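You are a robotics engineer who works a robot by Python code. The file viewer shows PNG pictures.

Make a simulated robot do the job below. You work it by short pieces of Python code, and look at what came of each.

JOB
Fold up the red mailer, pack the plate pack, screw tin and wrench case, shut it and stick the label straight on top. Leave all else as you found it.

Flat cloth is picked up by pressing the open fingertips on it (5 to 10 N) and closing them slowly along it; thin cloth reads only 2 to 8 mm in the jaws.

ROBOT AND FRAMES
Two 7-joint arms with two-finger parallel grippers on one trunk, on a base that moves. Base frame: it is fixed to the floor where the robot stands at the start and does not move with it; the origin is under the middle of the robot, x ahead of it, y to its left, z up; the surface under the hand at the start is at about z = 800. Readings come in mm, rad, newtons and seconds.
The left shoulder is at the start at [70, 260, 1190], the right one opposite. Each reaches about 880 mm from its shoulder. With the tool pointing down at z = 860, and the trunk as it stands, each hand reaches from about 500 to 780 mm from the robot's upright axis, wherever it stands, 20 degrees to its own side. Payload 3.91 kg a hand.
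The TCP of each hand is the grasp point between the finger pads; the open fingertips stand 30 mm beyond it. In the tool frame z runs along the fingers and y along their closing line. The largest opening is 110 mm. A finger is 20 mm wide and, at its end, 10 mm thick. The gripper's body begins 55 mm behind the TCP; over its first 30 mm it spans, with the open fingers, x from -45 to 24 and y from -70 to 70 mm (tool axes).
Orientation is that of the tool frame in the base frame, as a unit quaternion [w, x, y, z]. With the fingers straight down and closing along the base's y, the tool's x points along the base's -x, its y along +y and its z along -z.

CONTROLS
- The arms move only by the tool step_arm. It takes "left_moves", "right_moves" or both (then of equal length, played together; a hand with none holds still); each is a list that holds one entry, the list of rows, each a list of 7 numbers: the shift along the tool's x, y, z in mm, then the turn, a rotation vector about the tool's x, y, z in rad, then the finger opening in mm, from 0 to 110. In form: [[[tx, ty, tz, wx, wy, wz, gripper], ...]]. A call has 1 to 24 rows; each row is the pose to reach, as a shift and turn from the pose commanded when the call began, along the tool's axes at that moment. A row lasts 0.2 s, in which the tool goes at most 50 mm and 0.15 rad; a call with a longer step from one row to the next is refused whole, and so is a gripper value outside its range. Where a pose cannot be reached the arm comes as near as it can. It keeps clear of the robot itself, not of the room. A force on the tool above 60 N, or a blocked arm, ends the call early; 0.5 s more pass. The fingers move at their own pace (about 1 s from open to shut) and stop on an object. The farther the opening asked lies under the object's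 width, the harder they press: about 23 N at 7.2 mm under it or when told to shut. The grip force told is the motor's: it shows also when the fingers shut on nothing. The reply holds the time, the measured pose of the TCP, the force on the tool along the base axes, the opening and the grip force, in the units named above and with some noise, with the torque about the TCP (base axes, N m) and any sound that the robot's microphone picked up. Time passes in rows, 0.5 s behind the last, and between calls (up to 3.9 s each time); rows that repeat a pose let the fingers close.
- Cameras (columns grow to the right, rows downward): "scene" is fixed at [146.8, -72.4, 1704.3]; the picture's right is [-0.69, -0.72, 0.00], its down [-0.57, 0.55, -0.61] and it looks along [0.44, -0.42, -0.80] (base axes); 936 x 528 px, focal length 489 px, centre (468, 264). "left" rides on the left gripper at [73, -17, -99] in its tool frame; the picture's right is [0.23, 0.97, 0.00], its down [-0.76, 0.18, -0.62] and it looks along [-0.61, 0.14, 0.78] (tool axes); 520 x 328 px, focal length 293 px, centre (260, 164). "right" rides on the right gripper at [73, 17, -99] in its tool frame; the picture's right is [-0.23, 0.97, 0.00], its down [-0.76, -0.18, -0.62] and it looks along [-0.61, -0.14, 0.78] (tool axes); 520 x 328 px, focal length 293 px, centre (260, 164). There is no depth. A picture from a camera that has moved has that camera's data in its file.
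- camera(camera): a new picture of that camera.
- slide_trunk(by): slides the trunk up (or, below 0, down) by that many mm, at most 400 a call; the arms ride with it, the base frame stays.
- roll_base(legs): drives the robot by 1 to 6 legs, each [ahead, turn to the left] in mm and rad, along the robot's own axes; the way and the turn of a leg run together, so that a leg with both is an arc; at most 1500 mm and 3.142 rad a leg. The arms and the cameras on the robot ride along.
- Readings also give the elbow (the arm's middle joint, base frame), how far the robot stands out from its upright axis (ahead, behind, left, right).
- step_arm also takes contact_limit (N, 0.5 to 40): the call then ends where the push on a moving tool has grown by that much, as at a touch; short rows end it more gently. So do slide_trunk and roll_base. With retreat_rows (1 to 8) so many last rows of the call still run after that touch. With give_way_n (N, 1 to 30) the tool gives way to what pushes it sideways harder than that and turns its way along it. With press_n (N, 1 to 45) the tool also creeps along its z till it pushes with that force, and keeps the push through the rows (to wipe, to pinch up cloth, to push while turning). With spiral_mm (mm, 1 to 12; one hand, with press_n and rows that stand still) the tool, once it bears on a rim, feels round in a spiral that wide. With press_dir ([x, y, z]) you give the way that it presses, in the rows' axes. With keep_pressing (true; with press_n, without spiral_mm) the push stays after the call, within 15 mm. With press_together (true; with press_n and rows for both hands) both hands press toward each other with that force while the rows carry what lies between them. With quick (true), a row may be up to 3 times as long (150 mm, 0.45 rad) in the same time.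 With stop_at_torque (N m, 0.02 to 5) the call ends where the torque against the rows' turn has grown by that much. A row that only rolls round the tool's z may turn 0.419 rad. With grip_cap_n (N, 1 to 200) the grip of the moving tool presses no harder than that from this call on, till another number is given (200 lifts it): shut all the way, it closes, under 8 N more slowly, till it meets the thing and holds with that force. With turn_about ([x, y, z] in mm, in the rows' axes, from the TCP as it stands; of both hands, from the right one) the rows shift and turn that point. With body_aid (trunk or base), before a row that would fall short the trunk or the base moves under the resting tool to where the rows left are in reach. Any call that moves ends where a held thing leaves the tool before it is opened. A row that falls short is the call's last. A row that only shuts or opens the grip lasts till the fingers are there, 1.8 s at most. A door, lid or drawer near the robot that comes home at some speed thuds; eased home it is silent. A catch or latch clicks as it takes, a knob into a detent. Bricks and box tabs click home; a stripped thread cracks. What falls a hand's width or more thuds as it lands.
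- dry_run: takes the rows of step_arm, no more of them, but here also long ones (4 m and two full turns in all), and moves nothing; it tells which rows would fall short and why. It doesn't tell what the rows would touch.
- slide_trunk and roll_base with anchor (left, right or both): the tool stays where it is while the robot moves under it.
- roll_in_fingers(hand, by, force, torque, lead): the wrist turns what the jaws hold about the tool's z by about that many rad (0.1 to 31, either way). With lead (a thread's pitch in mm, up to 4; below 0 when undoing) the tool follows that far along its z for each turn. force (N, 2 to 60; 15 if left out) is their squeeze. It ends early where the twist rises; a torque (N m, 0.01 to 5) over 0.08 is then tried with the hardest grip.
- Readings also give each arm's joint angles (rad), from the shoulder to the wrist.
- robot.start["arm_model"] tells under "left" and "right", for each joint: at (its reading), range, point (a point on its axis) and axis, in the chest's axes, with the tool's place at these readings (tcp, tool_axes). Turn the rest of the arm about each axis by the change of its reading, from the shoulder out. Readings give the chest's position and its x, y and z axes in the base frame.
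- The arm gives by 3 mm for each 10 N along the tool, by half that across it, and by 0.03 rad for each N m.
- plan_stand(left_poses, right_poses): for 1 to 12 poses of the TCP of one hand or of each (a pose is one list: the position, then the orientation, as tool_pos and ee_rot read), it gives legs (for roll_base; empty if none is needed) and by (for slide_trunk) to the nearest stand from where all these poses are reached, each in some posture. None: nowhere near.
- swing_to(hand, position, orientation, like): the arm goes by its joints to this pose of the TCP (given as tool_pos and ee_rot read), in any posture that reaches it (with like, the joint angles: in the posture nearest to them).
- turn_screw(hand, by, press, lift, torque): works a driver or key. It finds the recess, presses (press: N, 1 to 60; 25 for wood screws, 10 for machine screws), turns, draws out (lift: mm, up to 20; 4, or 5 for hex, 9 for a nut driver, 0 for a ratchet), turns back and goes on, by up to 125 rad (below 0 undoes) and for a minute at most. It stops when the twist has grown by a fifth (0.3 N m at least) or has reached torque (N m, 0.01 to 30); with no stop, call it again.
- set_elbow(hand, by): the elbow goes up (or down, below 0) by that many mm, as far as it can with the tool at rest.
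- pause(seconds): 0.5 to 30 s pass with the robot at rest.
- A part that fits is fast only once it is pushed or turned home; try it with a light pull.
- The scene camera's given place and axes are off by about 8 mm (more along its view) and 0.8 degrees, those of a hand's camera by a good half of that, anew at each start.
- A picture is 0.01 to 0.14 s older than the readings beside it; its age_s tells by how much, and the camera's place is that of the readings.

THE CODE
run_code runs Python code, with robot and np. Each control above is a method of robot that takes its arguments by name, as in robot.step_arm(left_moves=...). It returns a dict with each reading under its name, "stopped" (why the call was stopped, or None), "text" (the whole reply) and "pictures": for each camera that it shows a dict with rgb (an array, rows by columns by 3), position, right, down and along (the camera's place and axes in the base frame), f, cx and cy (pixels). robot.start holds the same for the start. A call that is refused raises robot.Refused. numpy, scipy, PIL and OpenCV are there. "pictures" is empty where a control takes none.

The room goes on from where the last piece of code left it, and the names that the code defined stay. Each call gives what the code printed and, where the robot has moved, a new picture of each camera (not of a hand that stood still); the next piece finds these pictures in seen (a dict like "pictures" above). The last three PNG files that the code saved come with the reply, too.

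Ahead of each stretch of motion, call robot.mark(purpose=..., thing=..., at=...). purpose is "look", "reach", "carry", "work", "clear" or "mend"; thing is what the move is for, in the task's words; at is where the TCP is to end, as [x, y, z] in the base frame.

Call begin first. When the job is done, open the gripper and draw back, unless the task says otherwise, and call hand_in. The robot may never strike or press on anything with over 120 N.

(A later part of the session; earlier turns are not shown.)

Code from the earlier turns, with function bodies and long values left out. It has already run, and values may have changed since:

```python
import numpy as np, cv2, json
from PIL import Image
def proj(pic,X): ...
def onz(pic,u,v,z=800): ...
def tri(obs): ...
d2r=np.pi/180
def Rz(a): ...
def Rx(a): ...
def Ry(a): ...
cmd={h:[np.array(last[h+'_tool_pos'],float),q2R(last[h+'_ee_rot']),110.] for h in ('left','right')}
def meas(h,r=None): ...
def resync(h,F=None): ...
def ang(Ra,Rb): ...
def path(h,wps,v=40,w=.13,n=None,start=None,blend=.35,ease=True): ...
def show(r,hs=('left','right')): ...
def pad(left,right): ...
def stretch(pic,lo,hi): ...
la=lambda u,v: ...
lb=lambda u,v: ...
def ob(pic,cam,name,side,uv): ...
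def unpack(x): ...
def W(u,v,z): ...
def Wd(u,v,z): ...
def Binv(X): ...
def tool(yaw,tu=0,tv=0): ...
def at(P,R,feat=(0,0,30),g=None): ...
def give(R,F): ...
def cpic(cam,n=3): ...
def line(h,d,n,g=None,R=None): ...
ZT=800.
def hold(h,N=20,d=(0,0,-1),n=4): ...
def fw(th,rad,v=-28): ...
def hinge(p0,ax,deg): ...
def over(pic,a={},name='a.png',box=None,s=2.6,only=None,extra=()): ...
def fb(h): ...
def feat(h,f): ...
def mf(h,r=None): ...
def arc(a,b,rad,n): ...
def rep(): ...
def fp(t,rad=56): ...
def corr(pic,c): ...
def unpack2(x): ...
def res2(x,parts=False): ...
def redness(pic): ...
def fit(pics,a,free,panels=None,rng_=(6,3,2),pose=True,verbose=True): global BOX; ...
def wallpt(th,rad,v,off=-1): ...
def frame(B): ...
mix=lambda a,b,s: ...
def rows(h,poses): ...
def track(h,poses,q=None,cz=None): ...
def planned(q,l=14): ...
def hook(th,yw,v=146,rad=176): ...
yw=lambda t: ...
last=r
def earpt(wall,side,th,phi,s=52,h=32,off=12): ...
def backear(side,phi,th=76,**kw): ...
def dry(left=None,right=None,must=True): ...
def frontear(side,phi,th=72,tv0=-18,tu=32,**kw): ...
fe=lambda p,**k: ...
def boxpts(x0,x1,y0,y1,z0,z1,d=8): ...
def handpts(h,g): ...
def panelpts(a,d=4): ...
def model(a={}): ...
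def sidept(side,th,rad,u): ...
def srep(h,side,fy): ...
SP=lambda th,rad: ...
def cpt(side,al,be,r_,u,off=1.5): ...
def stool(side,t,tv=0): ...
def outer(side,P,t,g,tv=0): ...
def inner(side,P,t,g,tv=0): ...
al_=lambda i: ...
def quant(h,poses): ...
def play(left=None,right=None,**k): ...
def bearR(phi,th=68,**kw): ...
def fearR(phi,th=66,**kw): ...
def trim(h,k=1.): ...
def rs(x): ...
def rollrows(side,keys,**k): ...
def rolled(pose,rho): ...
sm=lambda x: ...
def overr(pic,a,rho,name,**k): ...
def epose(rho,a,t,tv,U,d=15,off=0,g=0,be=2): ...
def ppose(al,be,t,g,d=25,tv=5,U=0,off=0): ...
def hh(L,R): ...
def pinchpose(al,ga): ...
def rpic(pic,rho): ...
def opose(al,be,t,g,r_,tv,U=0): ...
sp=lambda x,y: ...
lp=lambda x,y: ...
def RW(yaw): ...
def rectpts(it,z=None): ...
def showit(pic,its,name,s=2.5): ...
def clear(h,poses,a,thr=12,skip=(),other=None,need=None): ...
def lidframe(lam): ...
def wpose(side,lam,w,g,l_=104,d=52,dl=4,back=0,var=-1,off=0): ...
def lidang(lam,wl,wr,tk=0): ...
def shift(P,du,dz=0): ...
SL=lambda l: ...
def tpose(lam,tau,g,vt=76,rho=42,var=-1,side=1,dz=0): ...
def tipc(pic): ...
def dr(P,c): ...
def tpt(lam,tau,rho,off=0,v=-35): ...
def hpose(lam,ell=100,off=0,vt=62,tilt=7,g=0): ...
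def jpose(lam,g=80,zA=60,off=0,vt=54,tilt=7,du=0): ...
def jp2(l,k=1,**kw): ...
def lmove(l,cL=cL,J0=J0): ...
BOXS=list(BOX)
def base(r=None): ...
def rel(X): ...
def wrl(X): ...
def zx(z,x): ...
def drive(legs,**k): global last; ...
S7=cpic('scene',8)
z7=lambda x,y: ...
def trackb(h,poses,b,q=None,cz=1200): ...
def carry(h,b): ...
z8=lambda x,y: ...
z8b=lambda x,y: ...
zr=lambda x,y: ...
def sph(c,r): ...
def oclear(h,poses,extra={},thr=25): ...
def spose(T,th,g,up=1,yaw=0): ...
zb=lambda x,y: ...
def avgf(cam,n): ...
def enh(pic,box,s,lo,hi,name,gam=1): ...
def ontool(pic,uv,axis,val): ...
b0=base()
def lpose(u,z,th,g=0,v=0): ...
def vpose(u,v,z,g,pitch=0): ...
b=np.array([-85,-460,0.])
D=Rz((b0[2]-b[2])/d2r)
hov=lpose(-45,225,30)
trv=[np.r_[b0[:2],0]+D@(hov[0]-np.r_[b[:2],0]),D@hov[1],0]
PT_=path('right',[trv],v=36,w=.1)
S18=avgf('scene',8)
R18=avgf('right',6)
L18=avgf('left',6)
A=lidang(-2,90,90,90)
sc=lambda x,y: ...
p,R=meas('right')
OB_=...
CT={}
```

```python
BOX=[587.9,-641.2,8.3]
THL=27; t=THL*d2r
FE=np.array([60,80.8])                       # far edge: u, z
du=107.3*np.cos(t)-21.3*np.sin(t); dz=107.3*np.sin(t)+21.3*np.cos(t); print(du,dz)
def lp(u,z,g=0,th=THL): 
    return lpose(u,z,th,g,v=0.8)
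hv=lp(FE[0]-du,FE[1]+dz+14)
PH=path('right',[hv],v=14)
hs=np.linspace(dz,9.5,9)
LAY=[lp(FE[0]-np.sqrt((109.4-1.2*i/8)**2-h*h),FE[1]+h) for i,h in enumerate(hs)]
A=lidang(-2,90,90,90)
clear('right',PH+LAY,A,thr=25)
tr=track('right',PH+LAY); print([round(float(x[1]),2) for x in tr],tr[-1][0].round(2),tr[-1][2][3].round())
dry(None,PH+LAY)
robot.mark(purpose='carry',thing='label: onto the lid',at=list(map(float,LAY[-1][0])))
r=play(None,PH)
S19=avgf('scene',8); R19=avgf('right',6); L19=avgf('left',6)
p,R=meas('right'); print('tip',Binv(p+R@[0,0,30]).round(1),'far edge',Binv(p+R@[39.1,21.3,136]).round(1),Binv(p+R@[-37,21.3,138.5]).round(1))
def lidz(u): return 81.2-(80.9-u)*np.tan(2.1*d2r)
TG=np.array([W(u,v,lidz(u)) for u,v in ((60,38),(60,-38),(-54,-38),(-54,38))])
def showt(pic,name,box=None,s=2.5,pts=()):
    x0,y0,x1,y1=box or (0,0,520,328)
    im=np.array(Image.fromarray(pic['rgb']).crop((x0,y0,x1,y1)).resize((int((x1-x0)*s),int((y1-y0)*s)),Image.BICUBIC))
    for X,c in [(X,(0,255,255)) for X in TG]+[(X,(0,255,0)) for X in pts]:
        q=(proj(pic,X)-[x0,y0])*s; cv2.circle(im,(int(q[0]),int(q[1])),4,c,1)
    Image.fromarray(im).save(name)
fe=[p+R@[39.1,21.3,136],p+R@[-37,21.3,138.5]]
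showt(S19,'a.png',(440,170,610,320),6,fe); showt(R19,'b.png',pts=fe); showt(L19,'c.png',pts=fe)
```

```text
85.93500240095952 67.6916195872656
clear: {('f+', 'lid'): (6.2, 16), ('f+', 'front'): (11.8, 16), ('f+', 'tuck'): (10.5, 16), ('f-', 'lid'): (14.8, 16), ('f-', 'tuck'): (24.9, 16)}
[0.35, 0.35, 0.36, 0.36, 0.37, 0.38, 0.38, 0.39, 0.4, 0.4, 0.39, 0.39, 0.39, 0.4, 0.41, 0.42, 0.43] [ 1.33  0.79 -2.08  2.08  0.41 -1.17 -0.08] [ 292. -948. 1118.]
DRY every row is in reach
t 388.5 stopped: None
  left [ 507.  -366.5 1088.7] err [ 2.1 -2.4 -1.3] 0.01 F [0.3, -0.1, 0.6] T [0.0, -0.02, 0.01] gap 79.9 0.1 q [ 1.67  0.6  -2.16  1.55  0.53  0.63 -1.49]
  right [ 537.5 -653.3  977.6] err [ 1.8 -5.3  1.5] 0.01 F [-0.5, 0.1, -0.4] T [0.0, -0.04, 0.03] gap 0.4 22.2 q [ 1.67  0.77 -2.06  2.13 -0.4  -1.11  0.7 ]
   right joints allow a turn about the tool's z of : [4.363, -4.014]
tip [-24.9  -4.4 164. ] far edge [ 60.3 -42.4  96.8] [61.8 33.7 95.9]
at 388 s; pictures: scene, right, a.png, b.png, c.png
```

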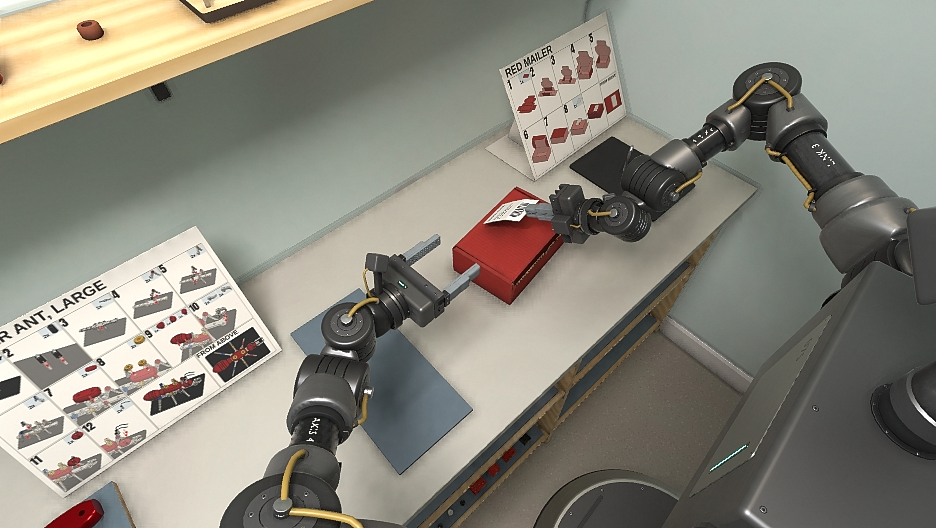

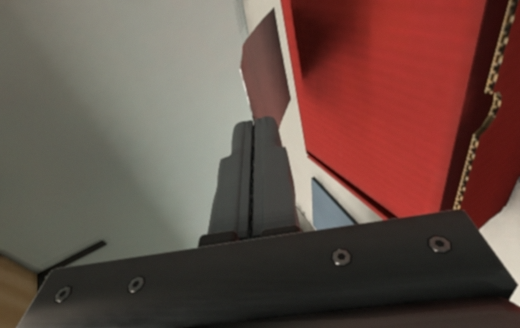

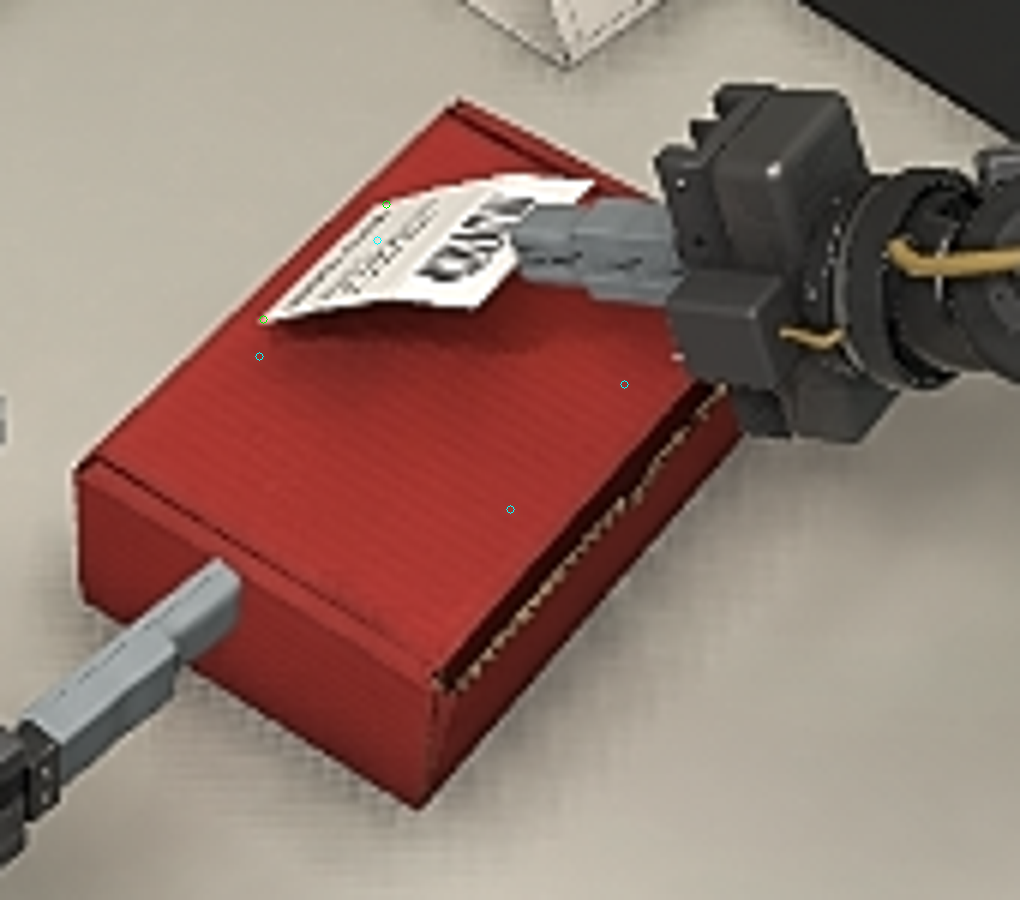

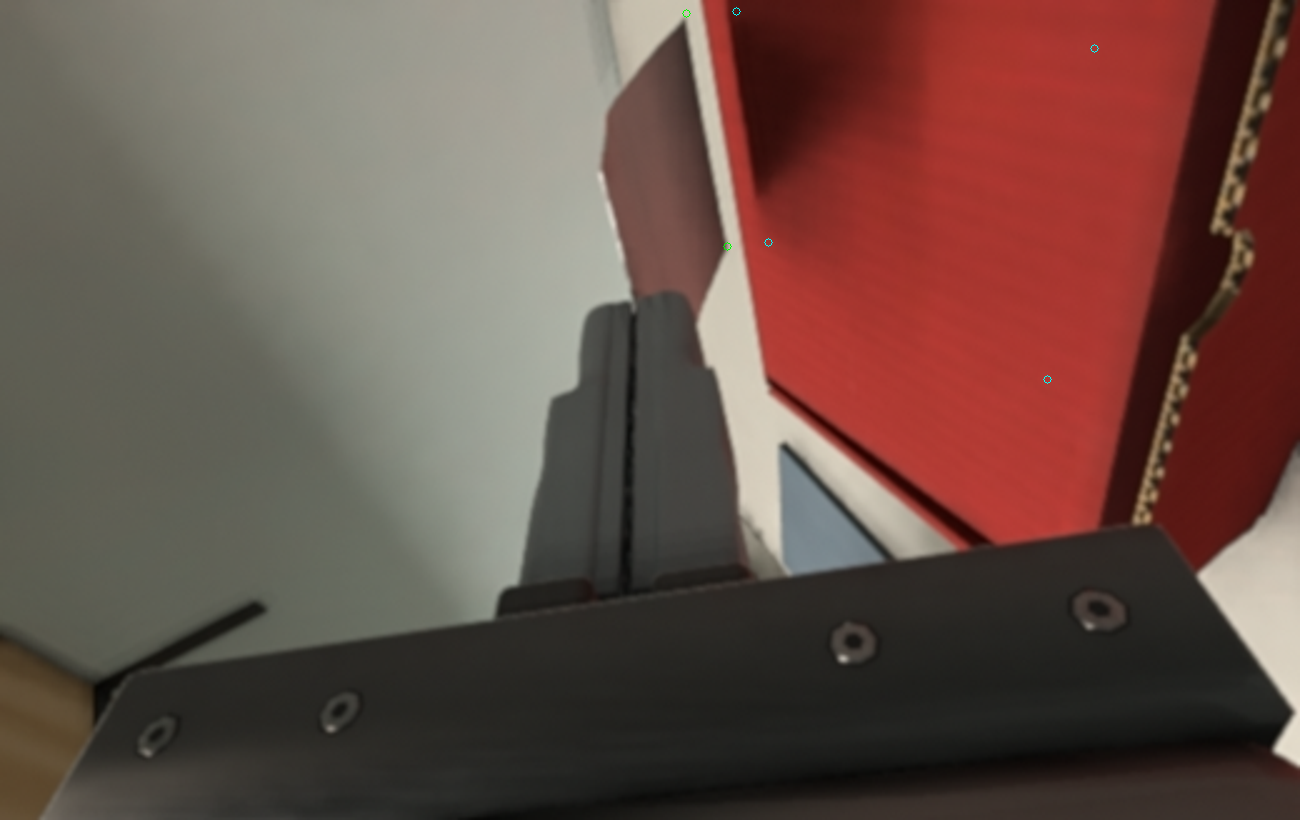

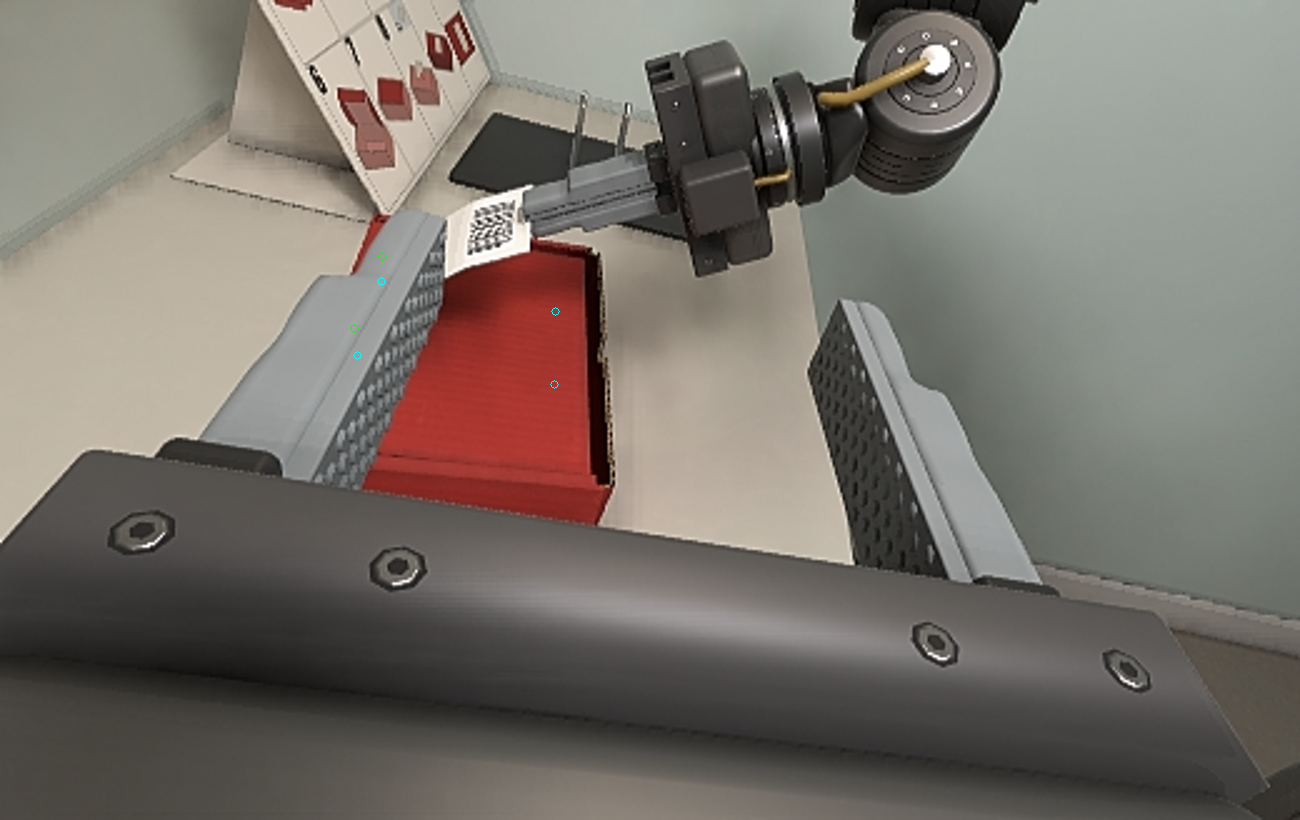

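```python
trim('right',.85)
def ltip(h,ch): return lp(FE[0]-np.sqrt(ch*ch-h*h),FE[1]+h)
L1_=[lp(FE[0]-du,FE[1]+dz+d) for d in (11,7,3)]+[ltip(h,c) for h,c in ((dz-1,109.5),(61,109.6),(54,109.7),(47,109.7),(40,109.6),(35,109.5))]
dry(None,L1_)
robot.mark(purpose='carry',thing='label: lay it on the lid',at=list(map(float,LAY[-1][0])))
r=play(None,L1_)
S20=avgf('scene',8); R20=avgf('right',6); L20=avgf('left',6)
p,R=meas('right'); print('tip',Binv(p+R@[0,0,30]).round(1))
showt(S20,'a.png',(440,170,610,320),6); showt(R20,'b.png'); showt(L20,'c.png',(120,60,320,200),6)
```

```text
DRY every row is in reach
t 390.6 stopped: None
  left [ 507.3 -366.4 1088.4] err [ 2.4 -2.3 -1.6] 0.01 F [0.7, 0.2, 1.5] T [0.04, 0.01, 0.02] gap 79.9 0.1 q [ 1.67  0.59 -2.16  1.55  0.53  0.63 -1.49]
  right [ 518.2 -649.5  927.8] err [ 0.2  1.1 -1.6] 0.011 F [0.1, 1.0, -0.2] T [0.0, -0.02, 0.04] gap 0.5 22.1 q [ 1.51  0.77 -2.19  2.13  0.22 -1.19  0.17]
   right joints allow a turn about the tool's z of : [4.538, -3.491]
tip [-43.4   2.  114.3]
at 391 s; pictures: scene, right, a.png, b.png, c.png
```

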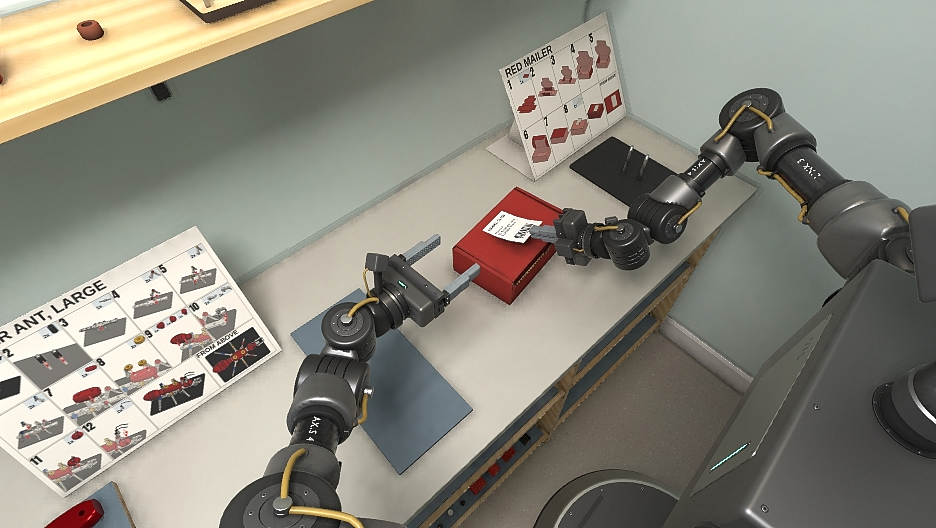

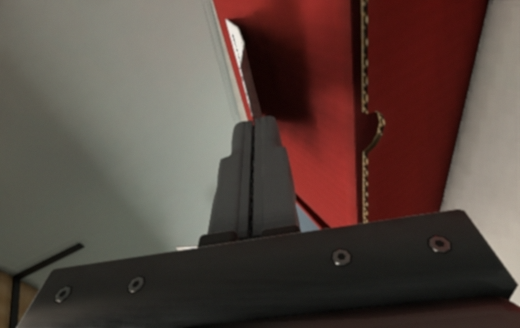

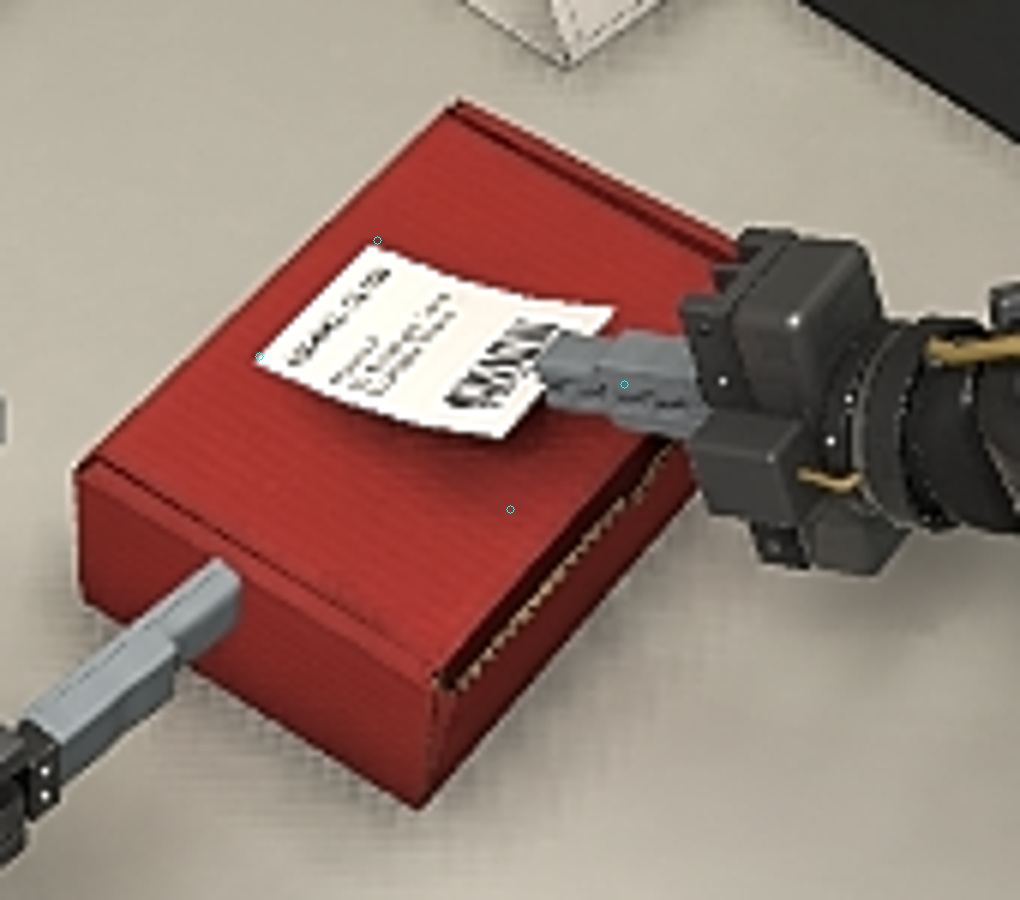

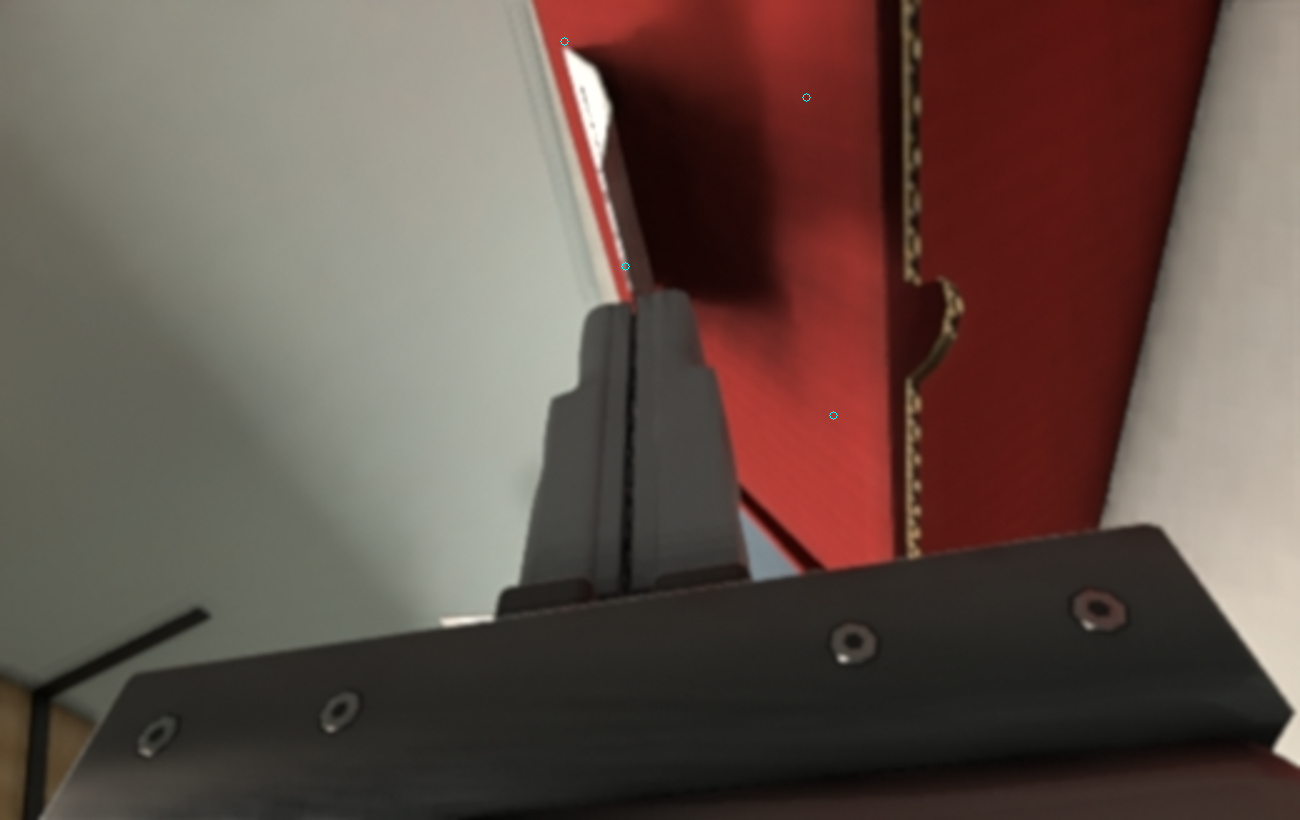

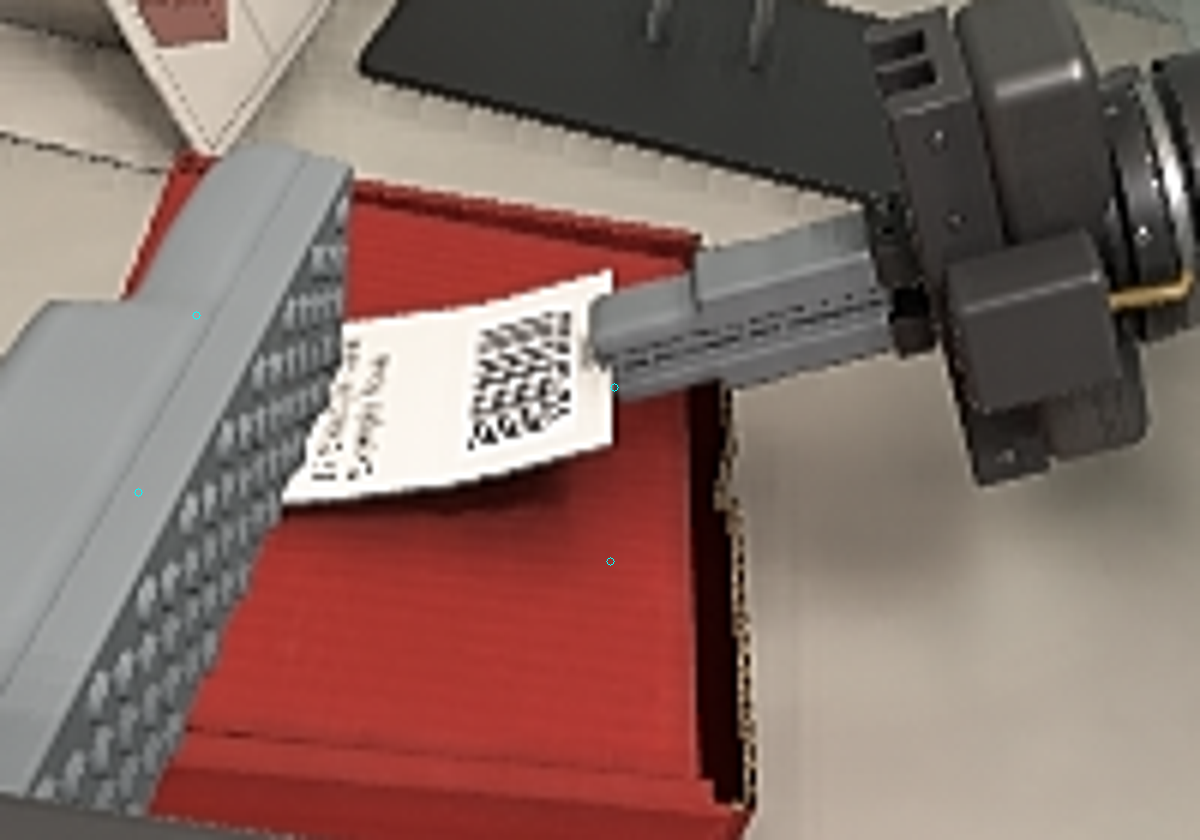

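```python
L2_=[ltip(h,c) for h,c in ((32,109.4),(27,109.3),(21,109.1),(16,108.9),(12,108.7),(10.5,108.6))]
r=play(None,L2_)
S21=avgf('scene',8); R21=avgf('right',6); L21=avgf('left',6)
p,R=meas('right'); print('tip',Binv(p+R@[0,0,30]).round(1))
showt(S21,'a.png',(440,170,610,320),6); showt(R21,'b.png'); showt(L21,'c.png',(120,60,320,200),6)
```

```text
t 392.0 stopped: None
  left [ 507.1 -366.1 1088.1] err [ 2.2 -2.  -1.9] 0.007 F [0.0, 0.6, -0.2] T [0.0, 0.04, 0.02] gap 79.9 0.1 q [ 1.66  0.59 -2.16  1.55  0.53  0.63 -1.49]
  right [ 512.9 -652.9  905.3] err [-0.8 -1.7  0.4] 0.011 F [0.7, -0.3, 0.7] T [0.14, -0.04, 0.09] gap 0.5 22.6 q [ 1.37  0.78 -2.15  2.09  0.49 -1.17 -0.11]
   right joints allow a turn about the tool's z of : [4.538, -3.316]
tip [-49.1  -0.6  91.9]
at 392 s; pictures: scene, right, a.png, b.png, c.png
```

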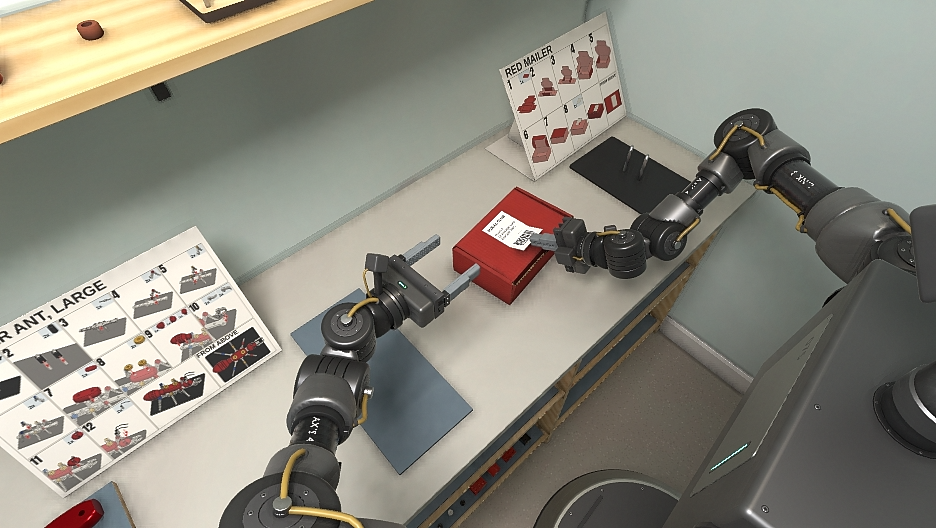

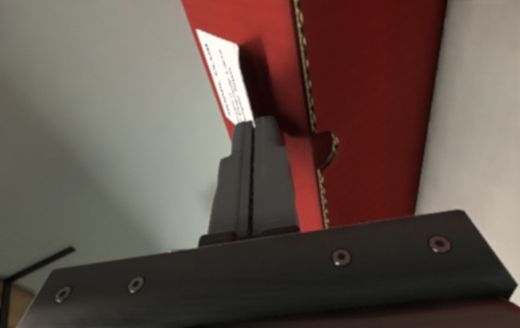

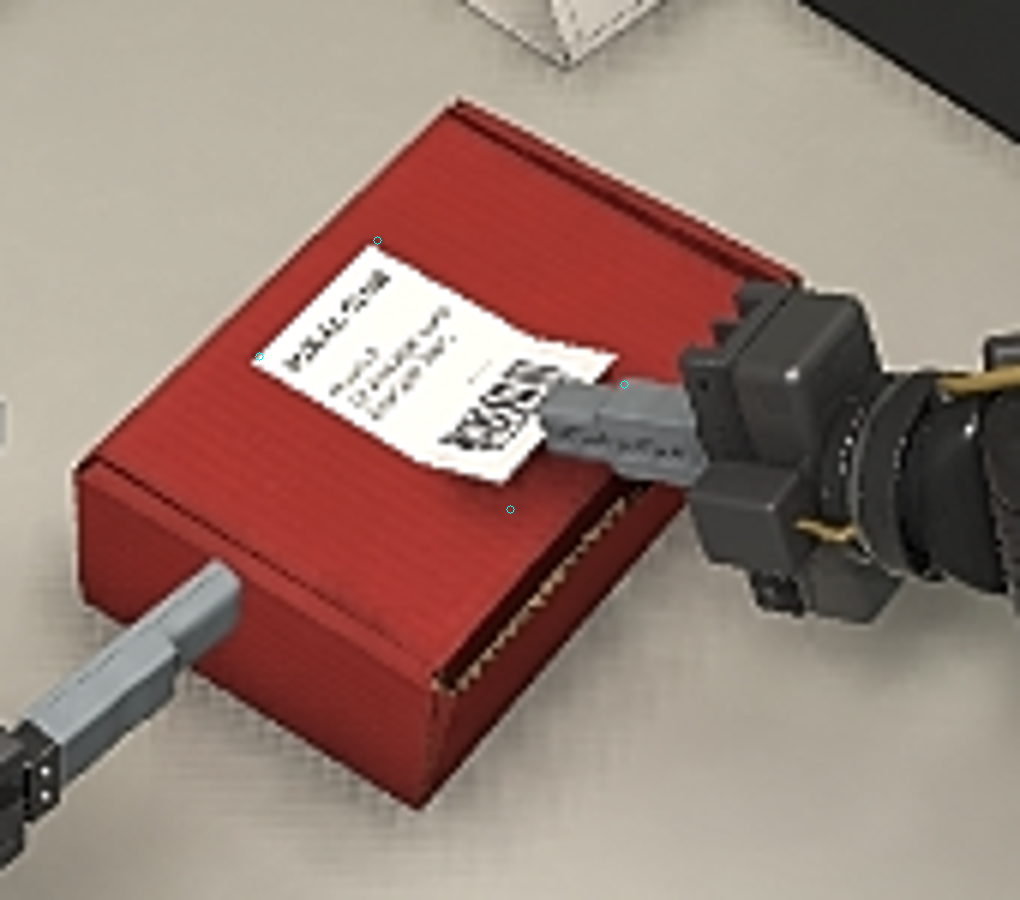

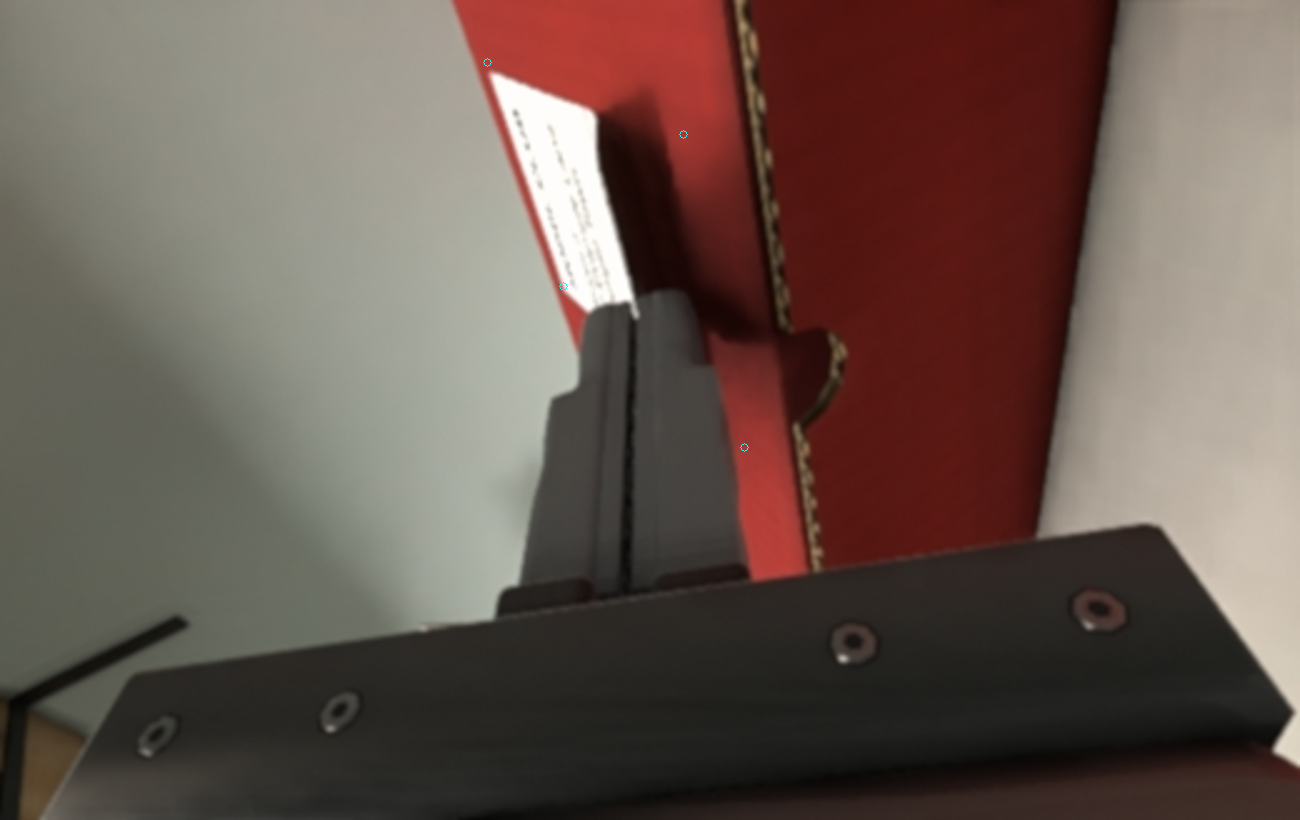

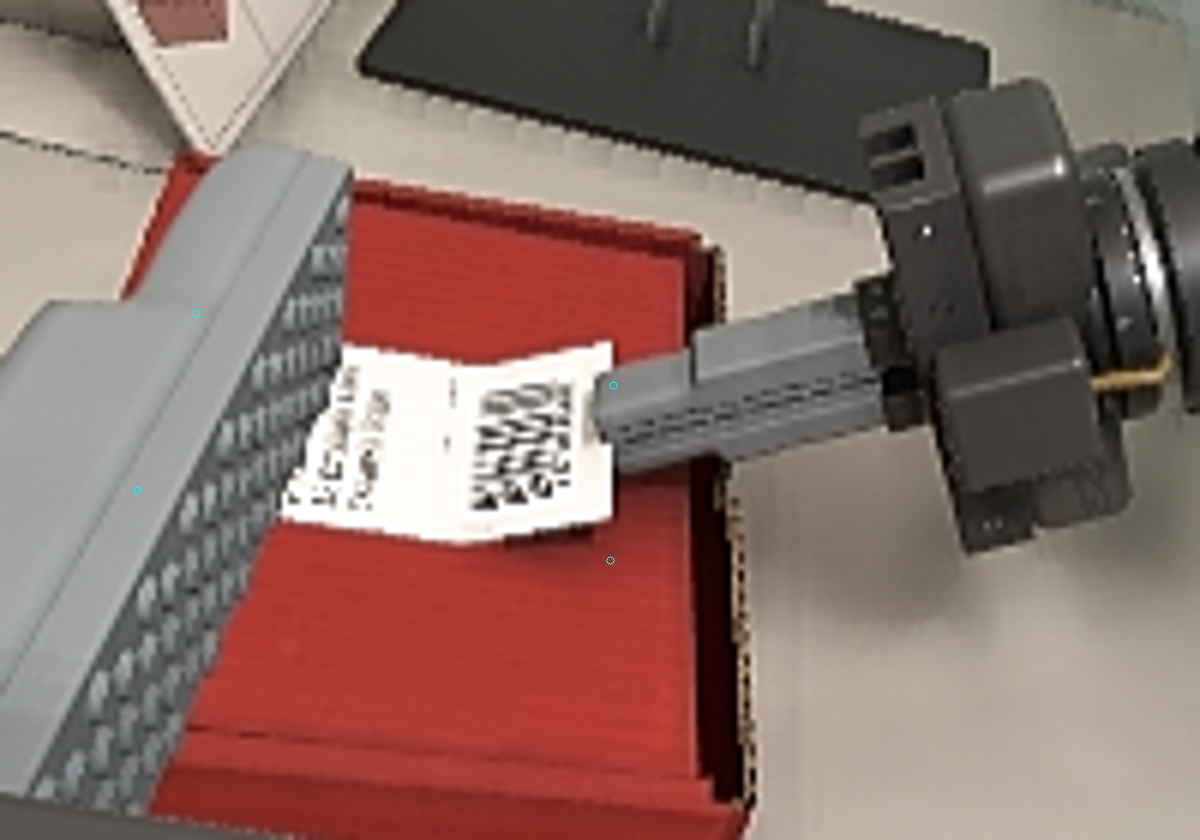

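```python
u0,z0=-48.1,91.3
REL=[lp(u0,z0,5),lp(u0,z0,10),lp(u0,z0,14),lp(u0-3,z0+.5,14),lp(u0-10,z0+2,14),lp(u0-17,z0+6,14),lp(u0-20,z0+14,10)]
clear('right',REL,A,thr=12)
PITCH=-2.1
vp=vpose(3,1,lidz(3)+22,0,PITCH); print((Rz(-BOX[2])@vp[1]).round(3))
UP=path('right',[lp(u0-15,z0+32,0,50),vp],start=REL[-1],v=22,w=.14,ease=False)
clear('right',UP,A,thr=25)
tr=track('right',REL+UP); print(len(UP),[round(float(x[1]),2) for x in tr],tr[-1][0].round(2),tr[-1][2][3].round())
hh([cmd['left']]*len(UP),UP)
dry(None,REL+UP)
robot.mark(purpose='clear',thing='label: let go of its end',at=list(map(float,REL[-1][0])))
r=play(None,REL)
S22=avgf('scene',8); R22=avgf('right',6); L22=avgf('left',6)
showt(S22,'a.png',(440,170,610,320),6); showt(R22,'b.png'); showt(L22,'c.png',(120,60,320,200),6)
```

```text
clear: {('f+', 'lid'): (7.2, 0), ('f+', 'tuck'): (11.5, 0), ('f+', 'front'): (10.0, 4)}
[[-0.    -0.999  0.037]
 [-1.     0.     0.   ]
 [ 0.    -0.037 -0.999]]
clear: {('f+', 'lid'): (23.1, 7), ('f-', 'lid'): (23.1, 7)}
8 [0.43, 0.43, 0.42, 0.41, 0.39, 0.36, 0.34, 0.35, 0.31, 0.25, 0.25, 0.26, 0.25, 0.24, 0.21] [ 1.72  0.26 -2.02  1.05 -1.26  0.3   0.72] [ 379. -763. 1245.]
hand to hand [237, 229, 219, 208, 201, 198, 194, 189]
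DRY right hand would fall short: row 8, 9 (row 8: the arm can't take that pose from this posture; short by 7.0 mm and 0.122 rad; another posture of the arm reaches the last pose; with body_aid the robot looks for a place from which the rows are in reach)
Traceback (most recent call last):
  File "code199", line 11, in <module>
    dry(None,REL+UP)
    ~~~^^^^^^^^^^^^^
  File "code60", line 9, in dry
    if must and not ok: raise RuntimeError('dry run failed')
                        ^^^^^^^^^^^^^^^^^^^^^^^^^^^^^^^^^^^^
RuntimeError: dry run failed
at 392 s; pictures: scene
```

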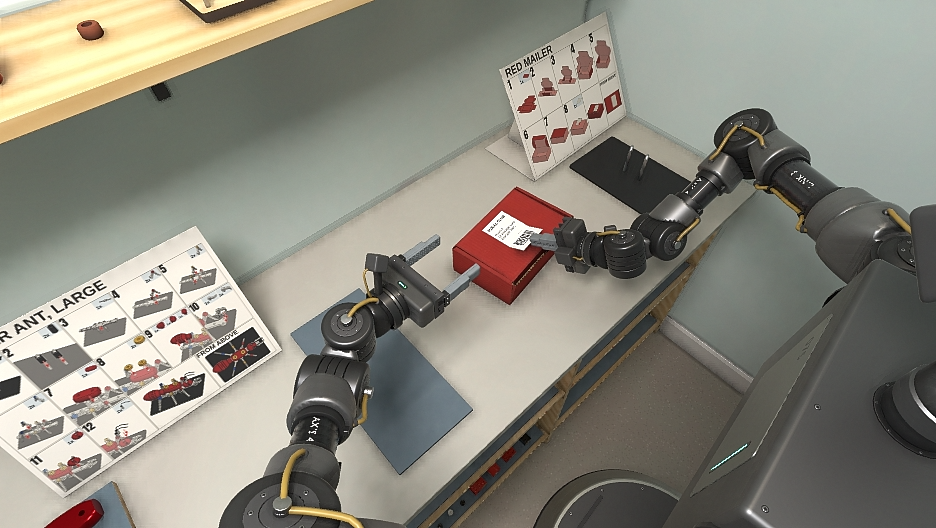

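```python
dry(None,REL)
robot.mark(purpose='clear',thing='label: let go of its end',at=list(map(float,REL[-1][0])))
r=play(None,REL)
S22=avgf('scene',8); R22=avgf('right',6); L22=avgf('left',6)
showt(S22,'a.png',(440,170,610,320),6); showt(R22,'b.png'); showt(L22,'c.png',(120,60,320,200),6)
```

```text
DRY every row is in reach
t 394.0 stopped: None
  left [ 507.1 -366.3 1088.3] err [ 2.2 -2.2 -1.7] 0.008 F [0.1, 0.2, -0.2] T [0.01, -0.01, 0.02] gap 79.9 0.1 q [ 1.66  0.59 -2.16  1.55  0.53  0.63 -1.49]
  right [ 497.5 -653.3  923.5] err [1.3 0.5 0.1] 0.009 F [-0.1, 0.5, 0.9] T [0.02, -0.03, 0.03] gap 10.1 0.0 q [ 1.38  0.8  -2.16  2.17  0.57 -1.22 -0.2 ]
   right joints allow a turn about the tool's z of : [4.538, -3.142]
at 394 s; pictures: scene, right, a.png, b.png, c.png
```

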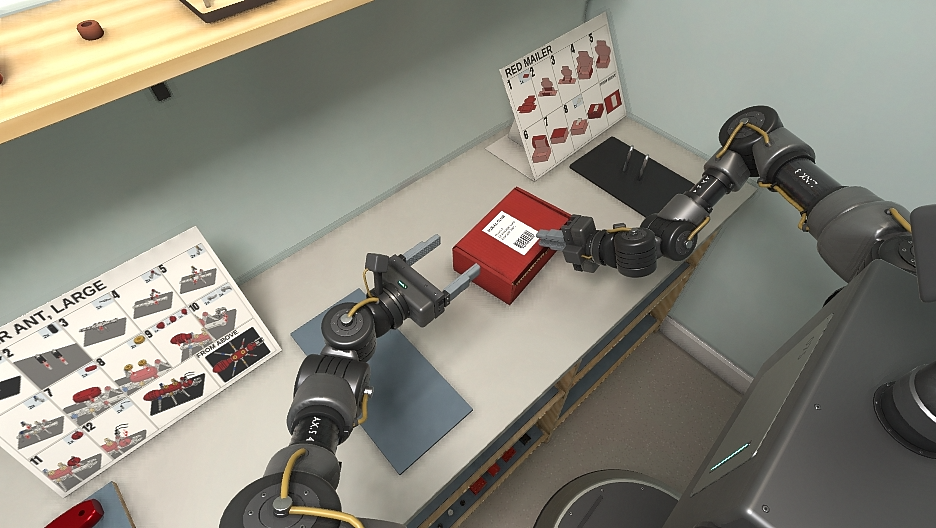

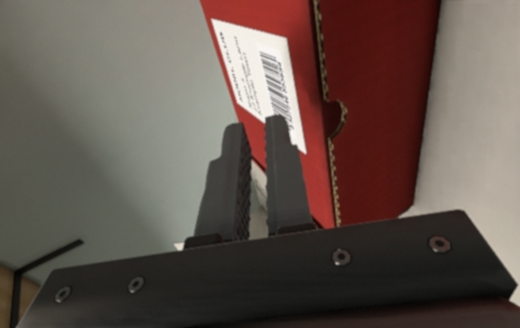

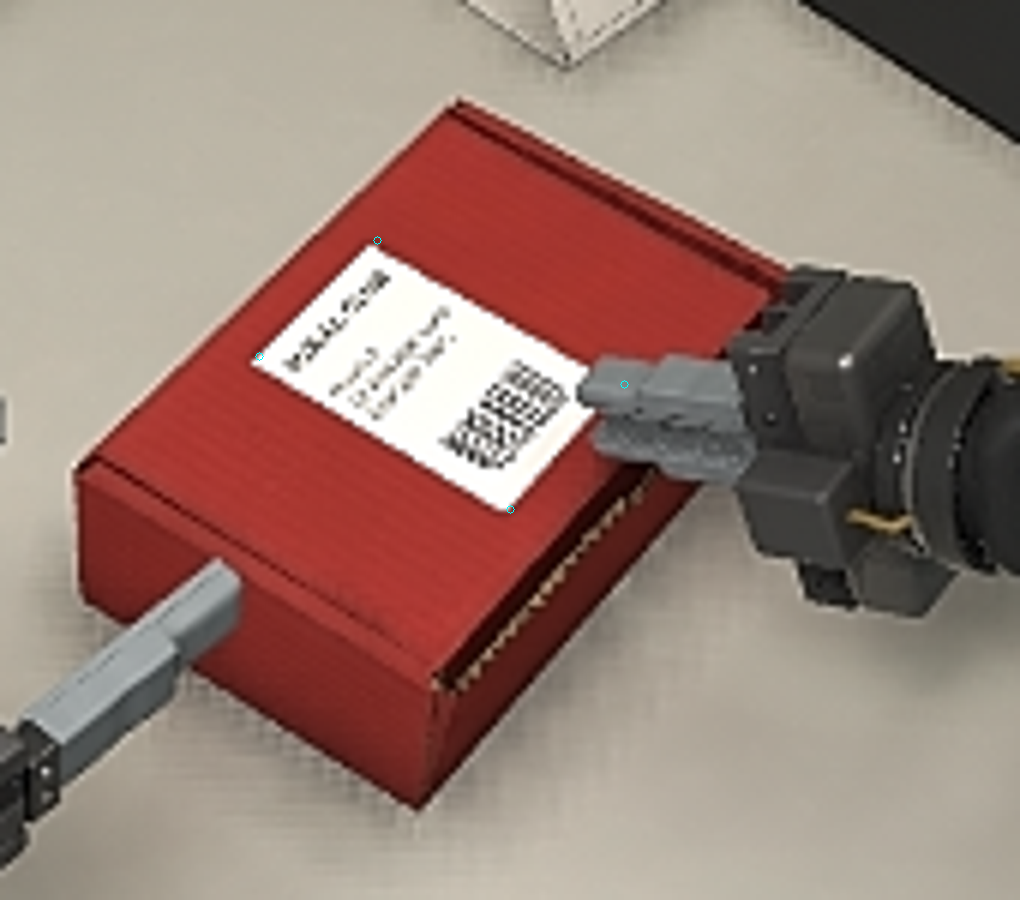

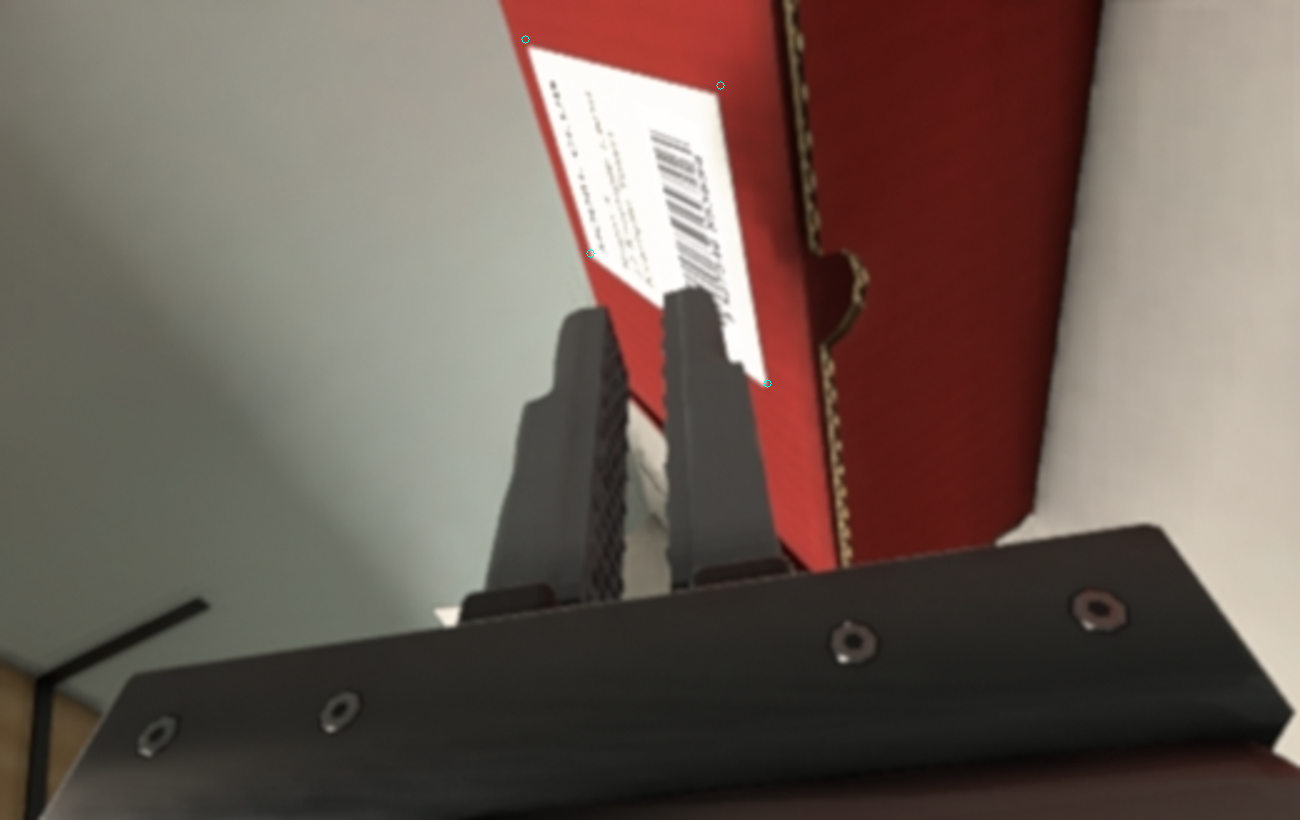

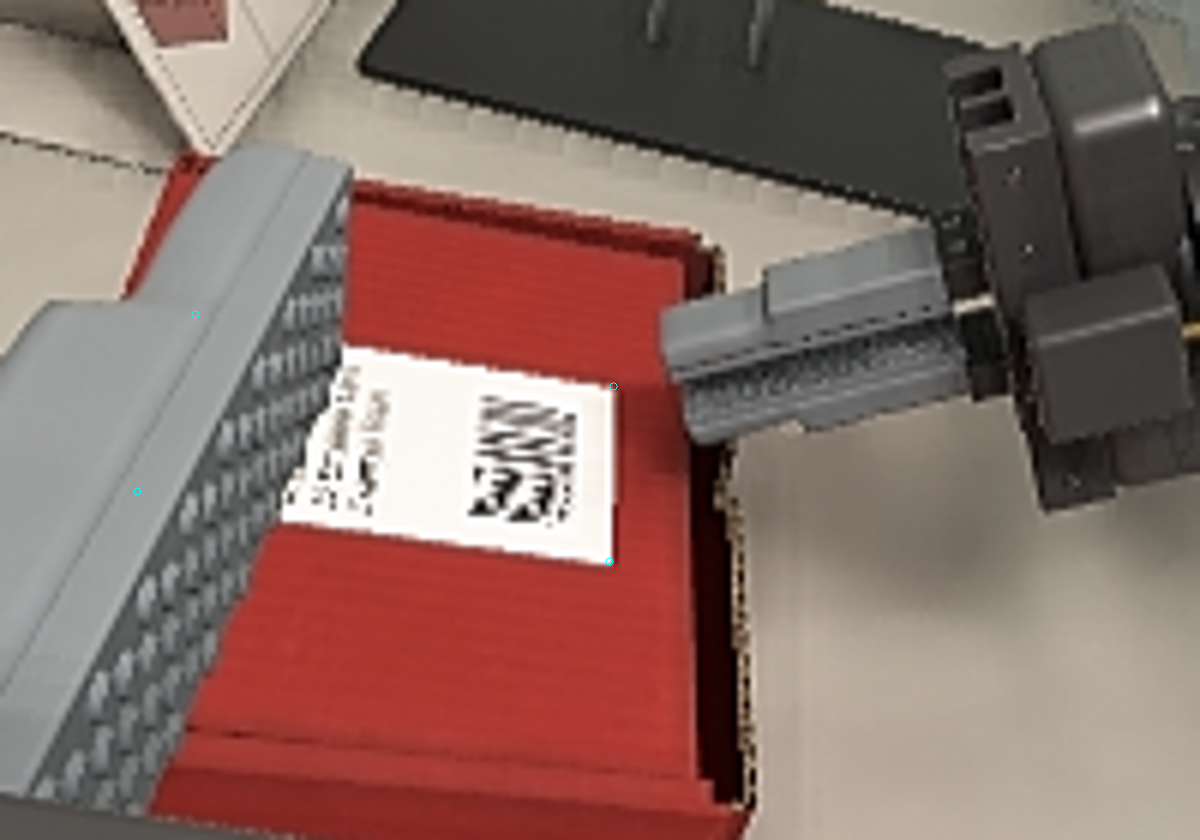

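```python
for k,o in {'far R':(528,47),'near R':(718,94),'near L':(768,384),'far L':(591,257)}.items():
    u=60 if 'far' in k else -54; print(k,Binv(onz(R22,*zr(*o),ZT+lidz(u)+.5)).round(1))
ok=False
for nm,wps,kw in (('a',[lp(-55,122,0,45),vpose(3,1.5,lidz(3)+30,0,PITCH+12),vpose(3,1.5,lidz(3)+6,0,PITCH)],dict(v=18,w=.09)),
                  ('b',[lp(-40,135,0,32),lp(-15,130,0,55),vpose(3,1.5,lidz(3)+6,0,PITCH)],dict(v=16,w=.09)),
                  ('c',[lp(-25,150,0,30),lp(0,140,0,55),vpose(3,1.5,lidz(3)+6,0,PITCH)],dict(v=16,w=.08))):
    UP=path('right',wps,**kw)
    for x in UP: x[2]=0
    print(nm,len(UP),[Binv(p+R@[0,0,30]).round().tolist() for p,R,g in UP[::3]]); clear('right',UP[:-2],A,thr=14)
    if dry(None,UP,must=False): ok=True; break
print(ok,nm)
```

```text
far R [ 58.3 -36.2  80.9]
near R [-53.4 -36.5  76.8]
near L [-54.9  37.4  76.8]
far L [59.7 39.3 80.9]
a 19 [[-65.0, 1.0, 111.0], [-56.0, 1.0, 119.0], [-41.0, 1.0, 117.0], [-26.0, 1.0, 112.0], [-10.0, 1.0, 109.0], [1.0, 1.0, 102.0], [3.0, 1.0, 84.0]]
clear: {}
DRY right hand would fall short: row 2 (row 2: the arm can't take that pose from this posture; short by 3.0 mm and 0.035 rad; another posture of the arm reaches the last pose; with body_aid the robot looks for a place from which the rows are in reach)
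b 16 [[-62.0, 1.0, 113.0], [-38.0, 1.0, 132.0], [-21.0, 1.0, 131.0], [-10.0, 1.0, 118.0], [-2.0, 1.0, 97.0], [3.0, 1.0, 84.0]]
clear: {('f+', 'lid'): (13.1, 13), ('f-', 'lid'): (13.9, 13)}
DRY every row is in reach
True b
at 394 s; pictures: scene
```

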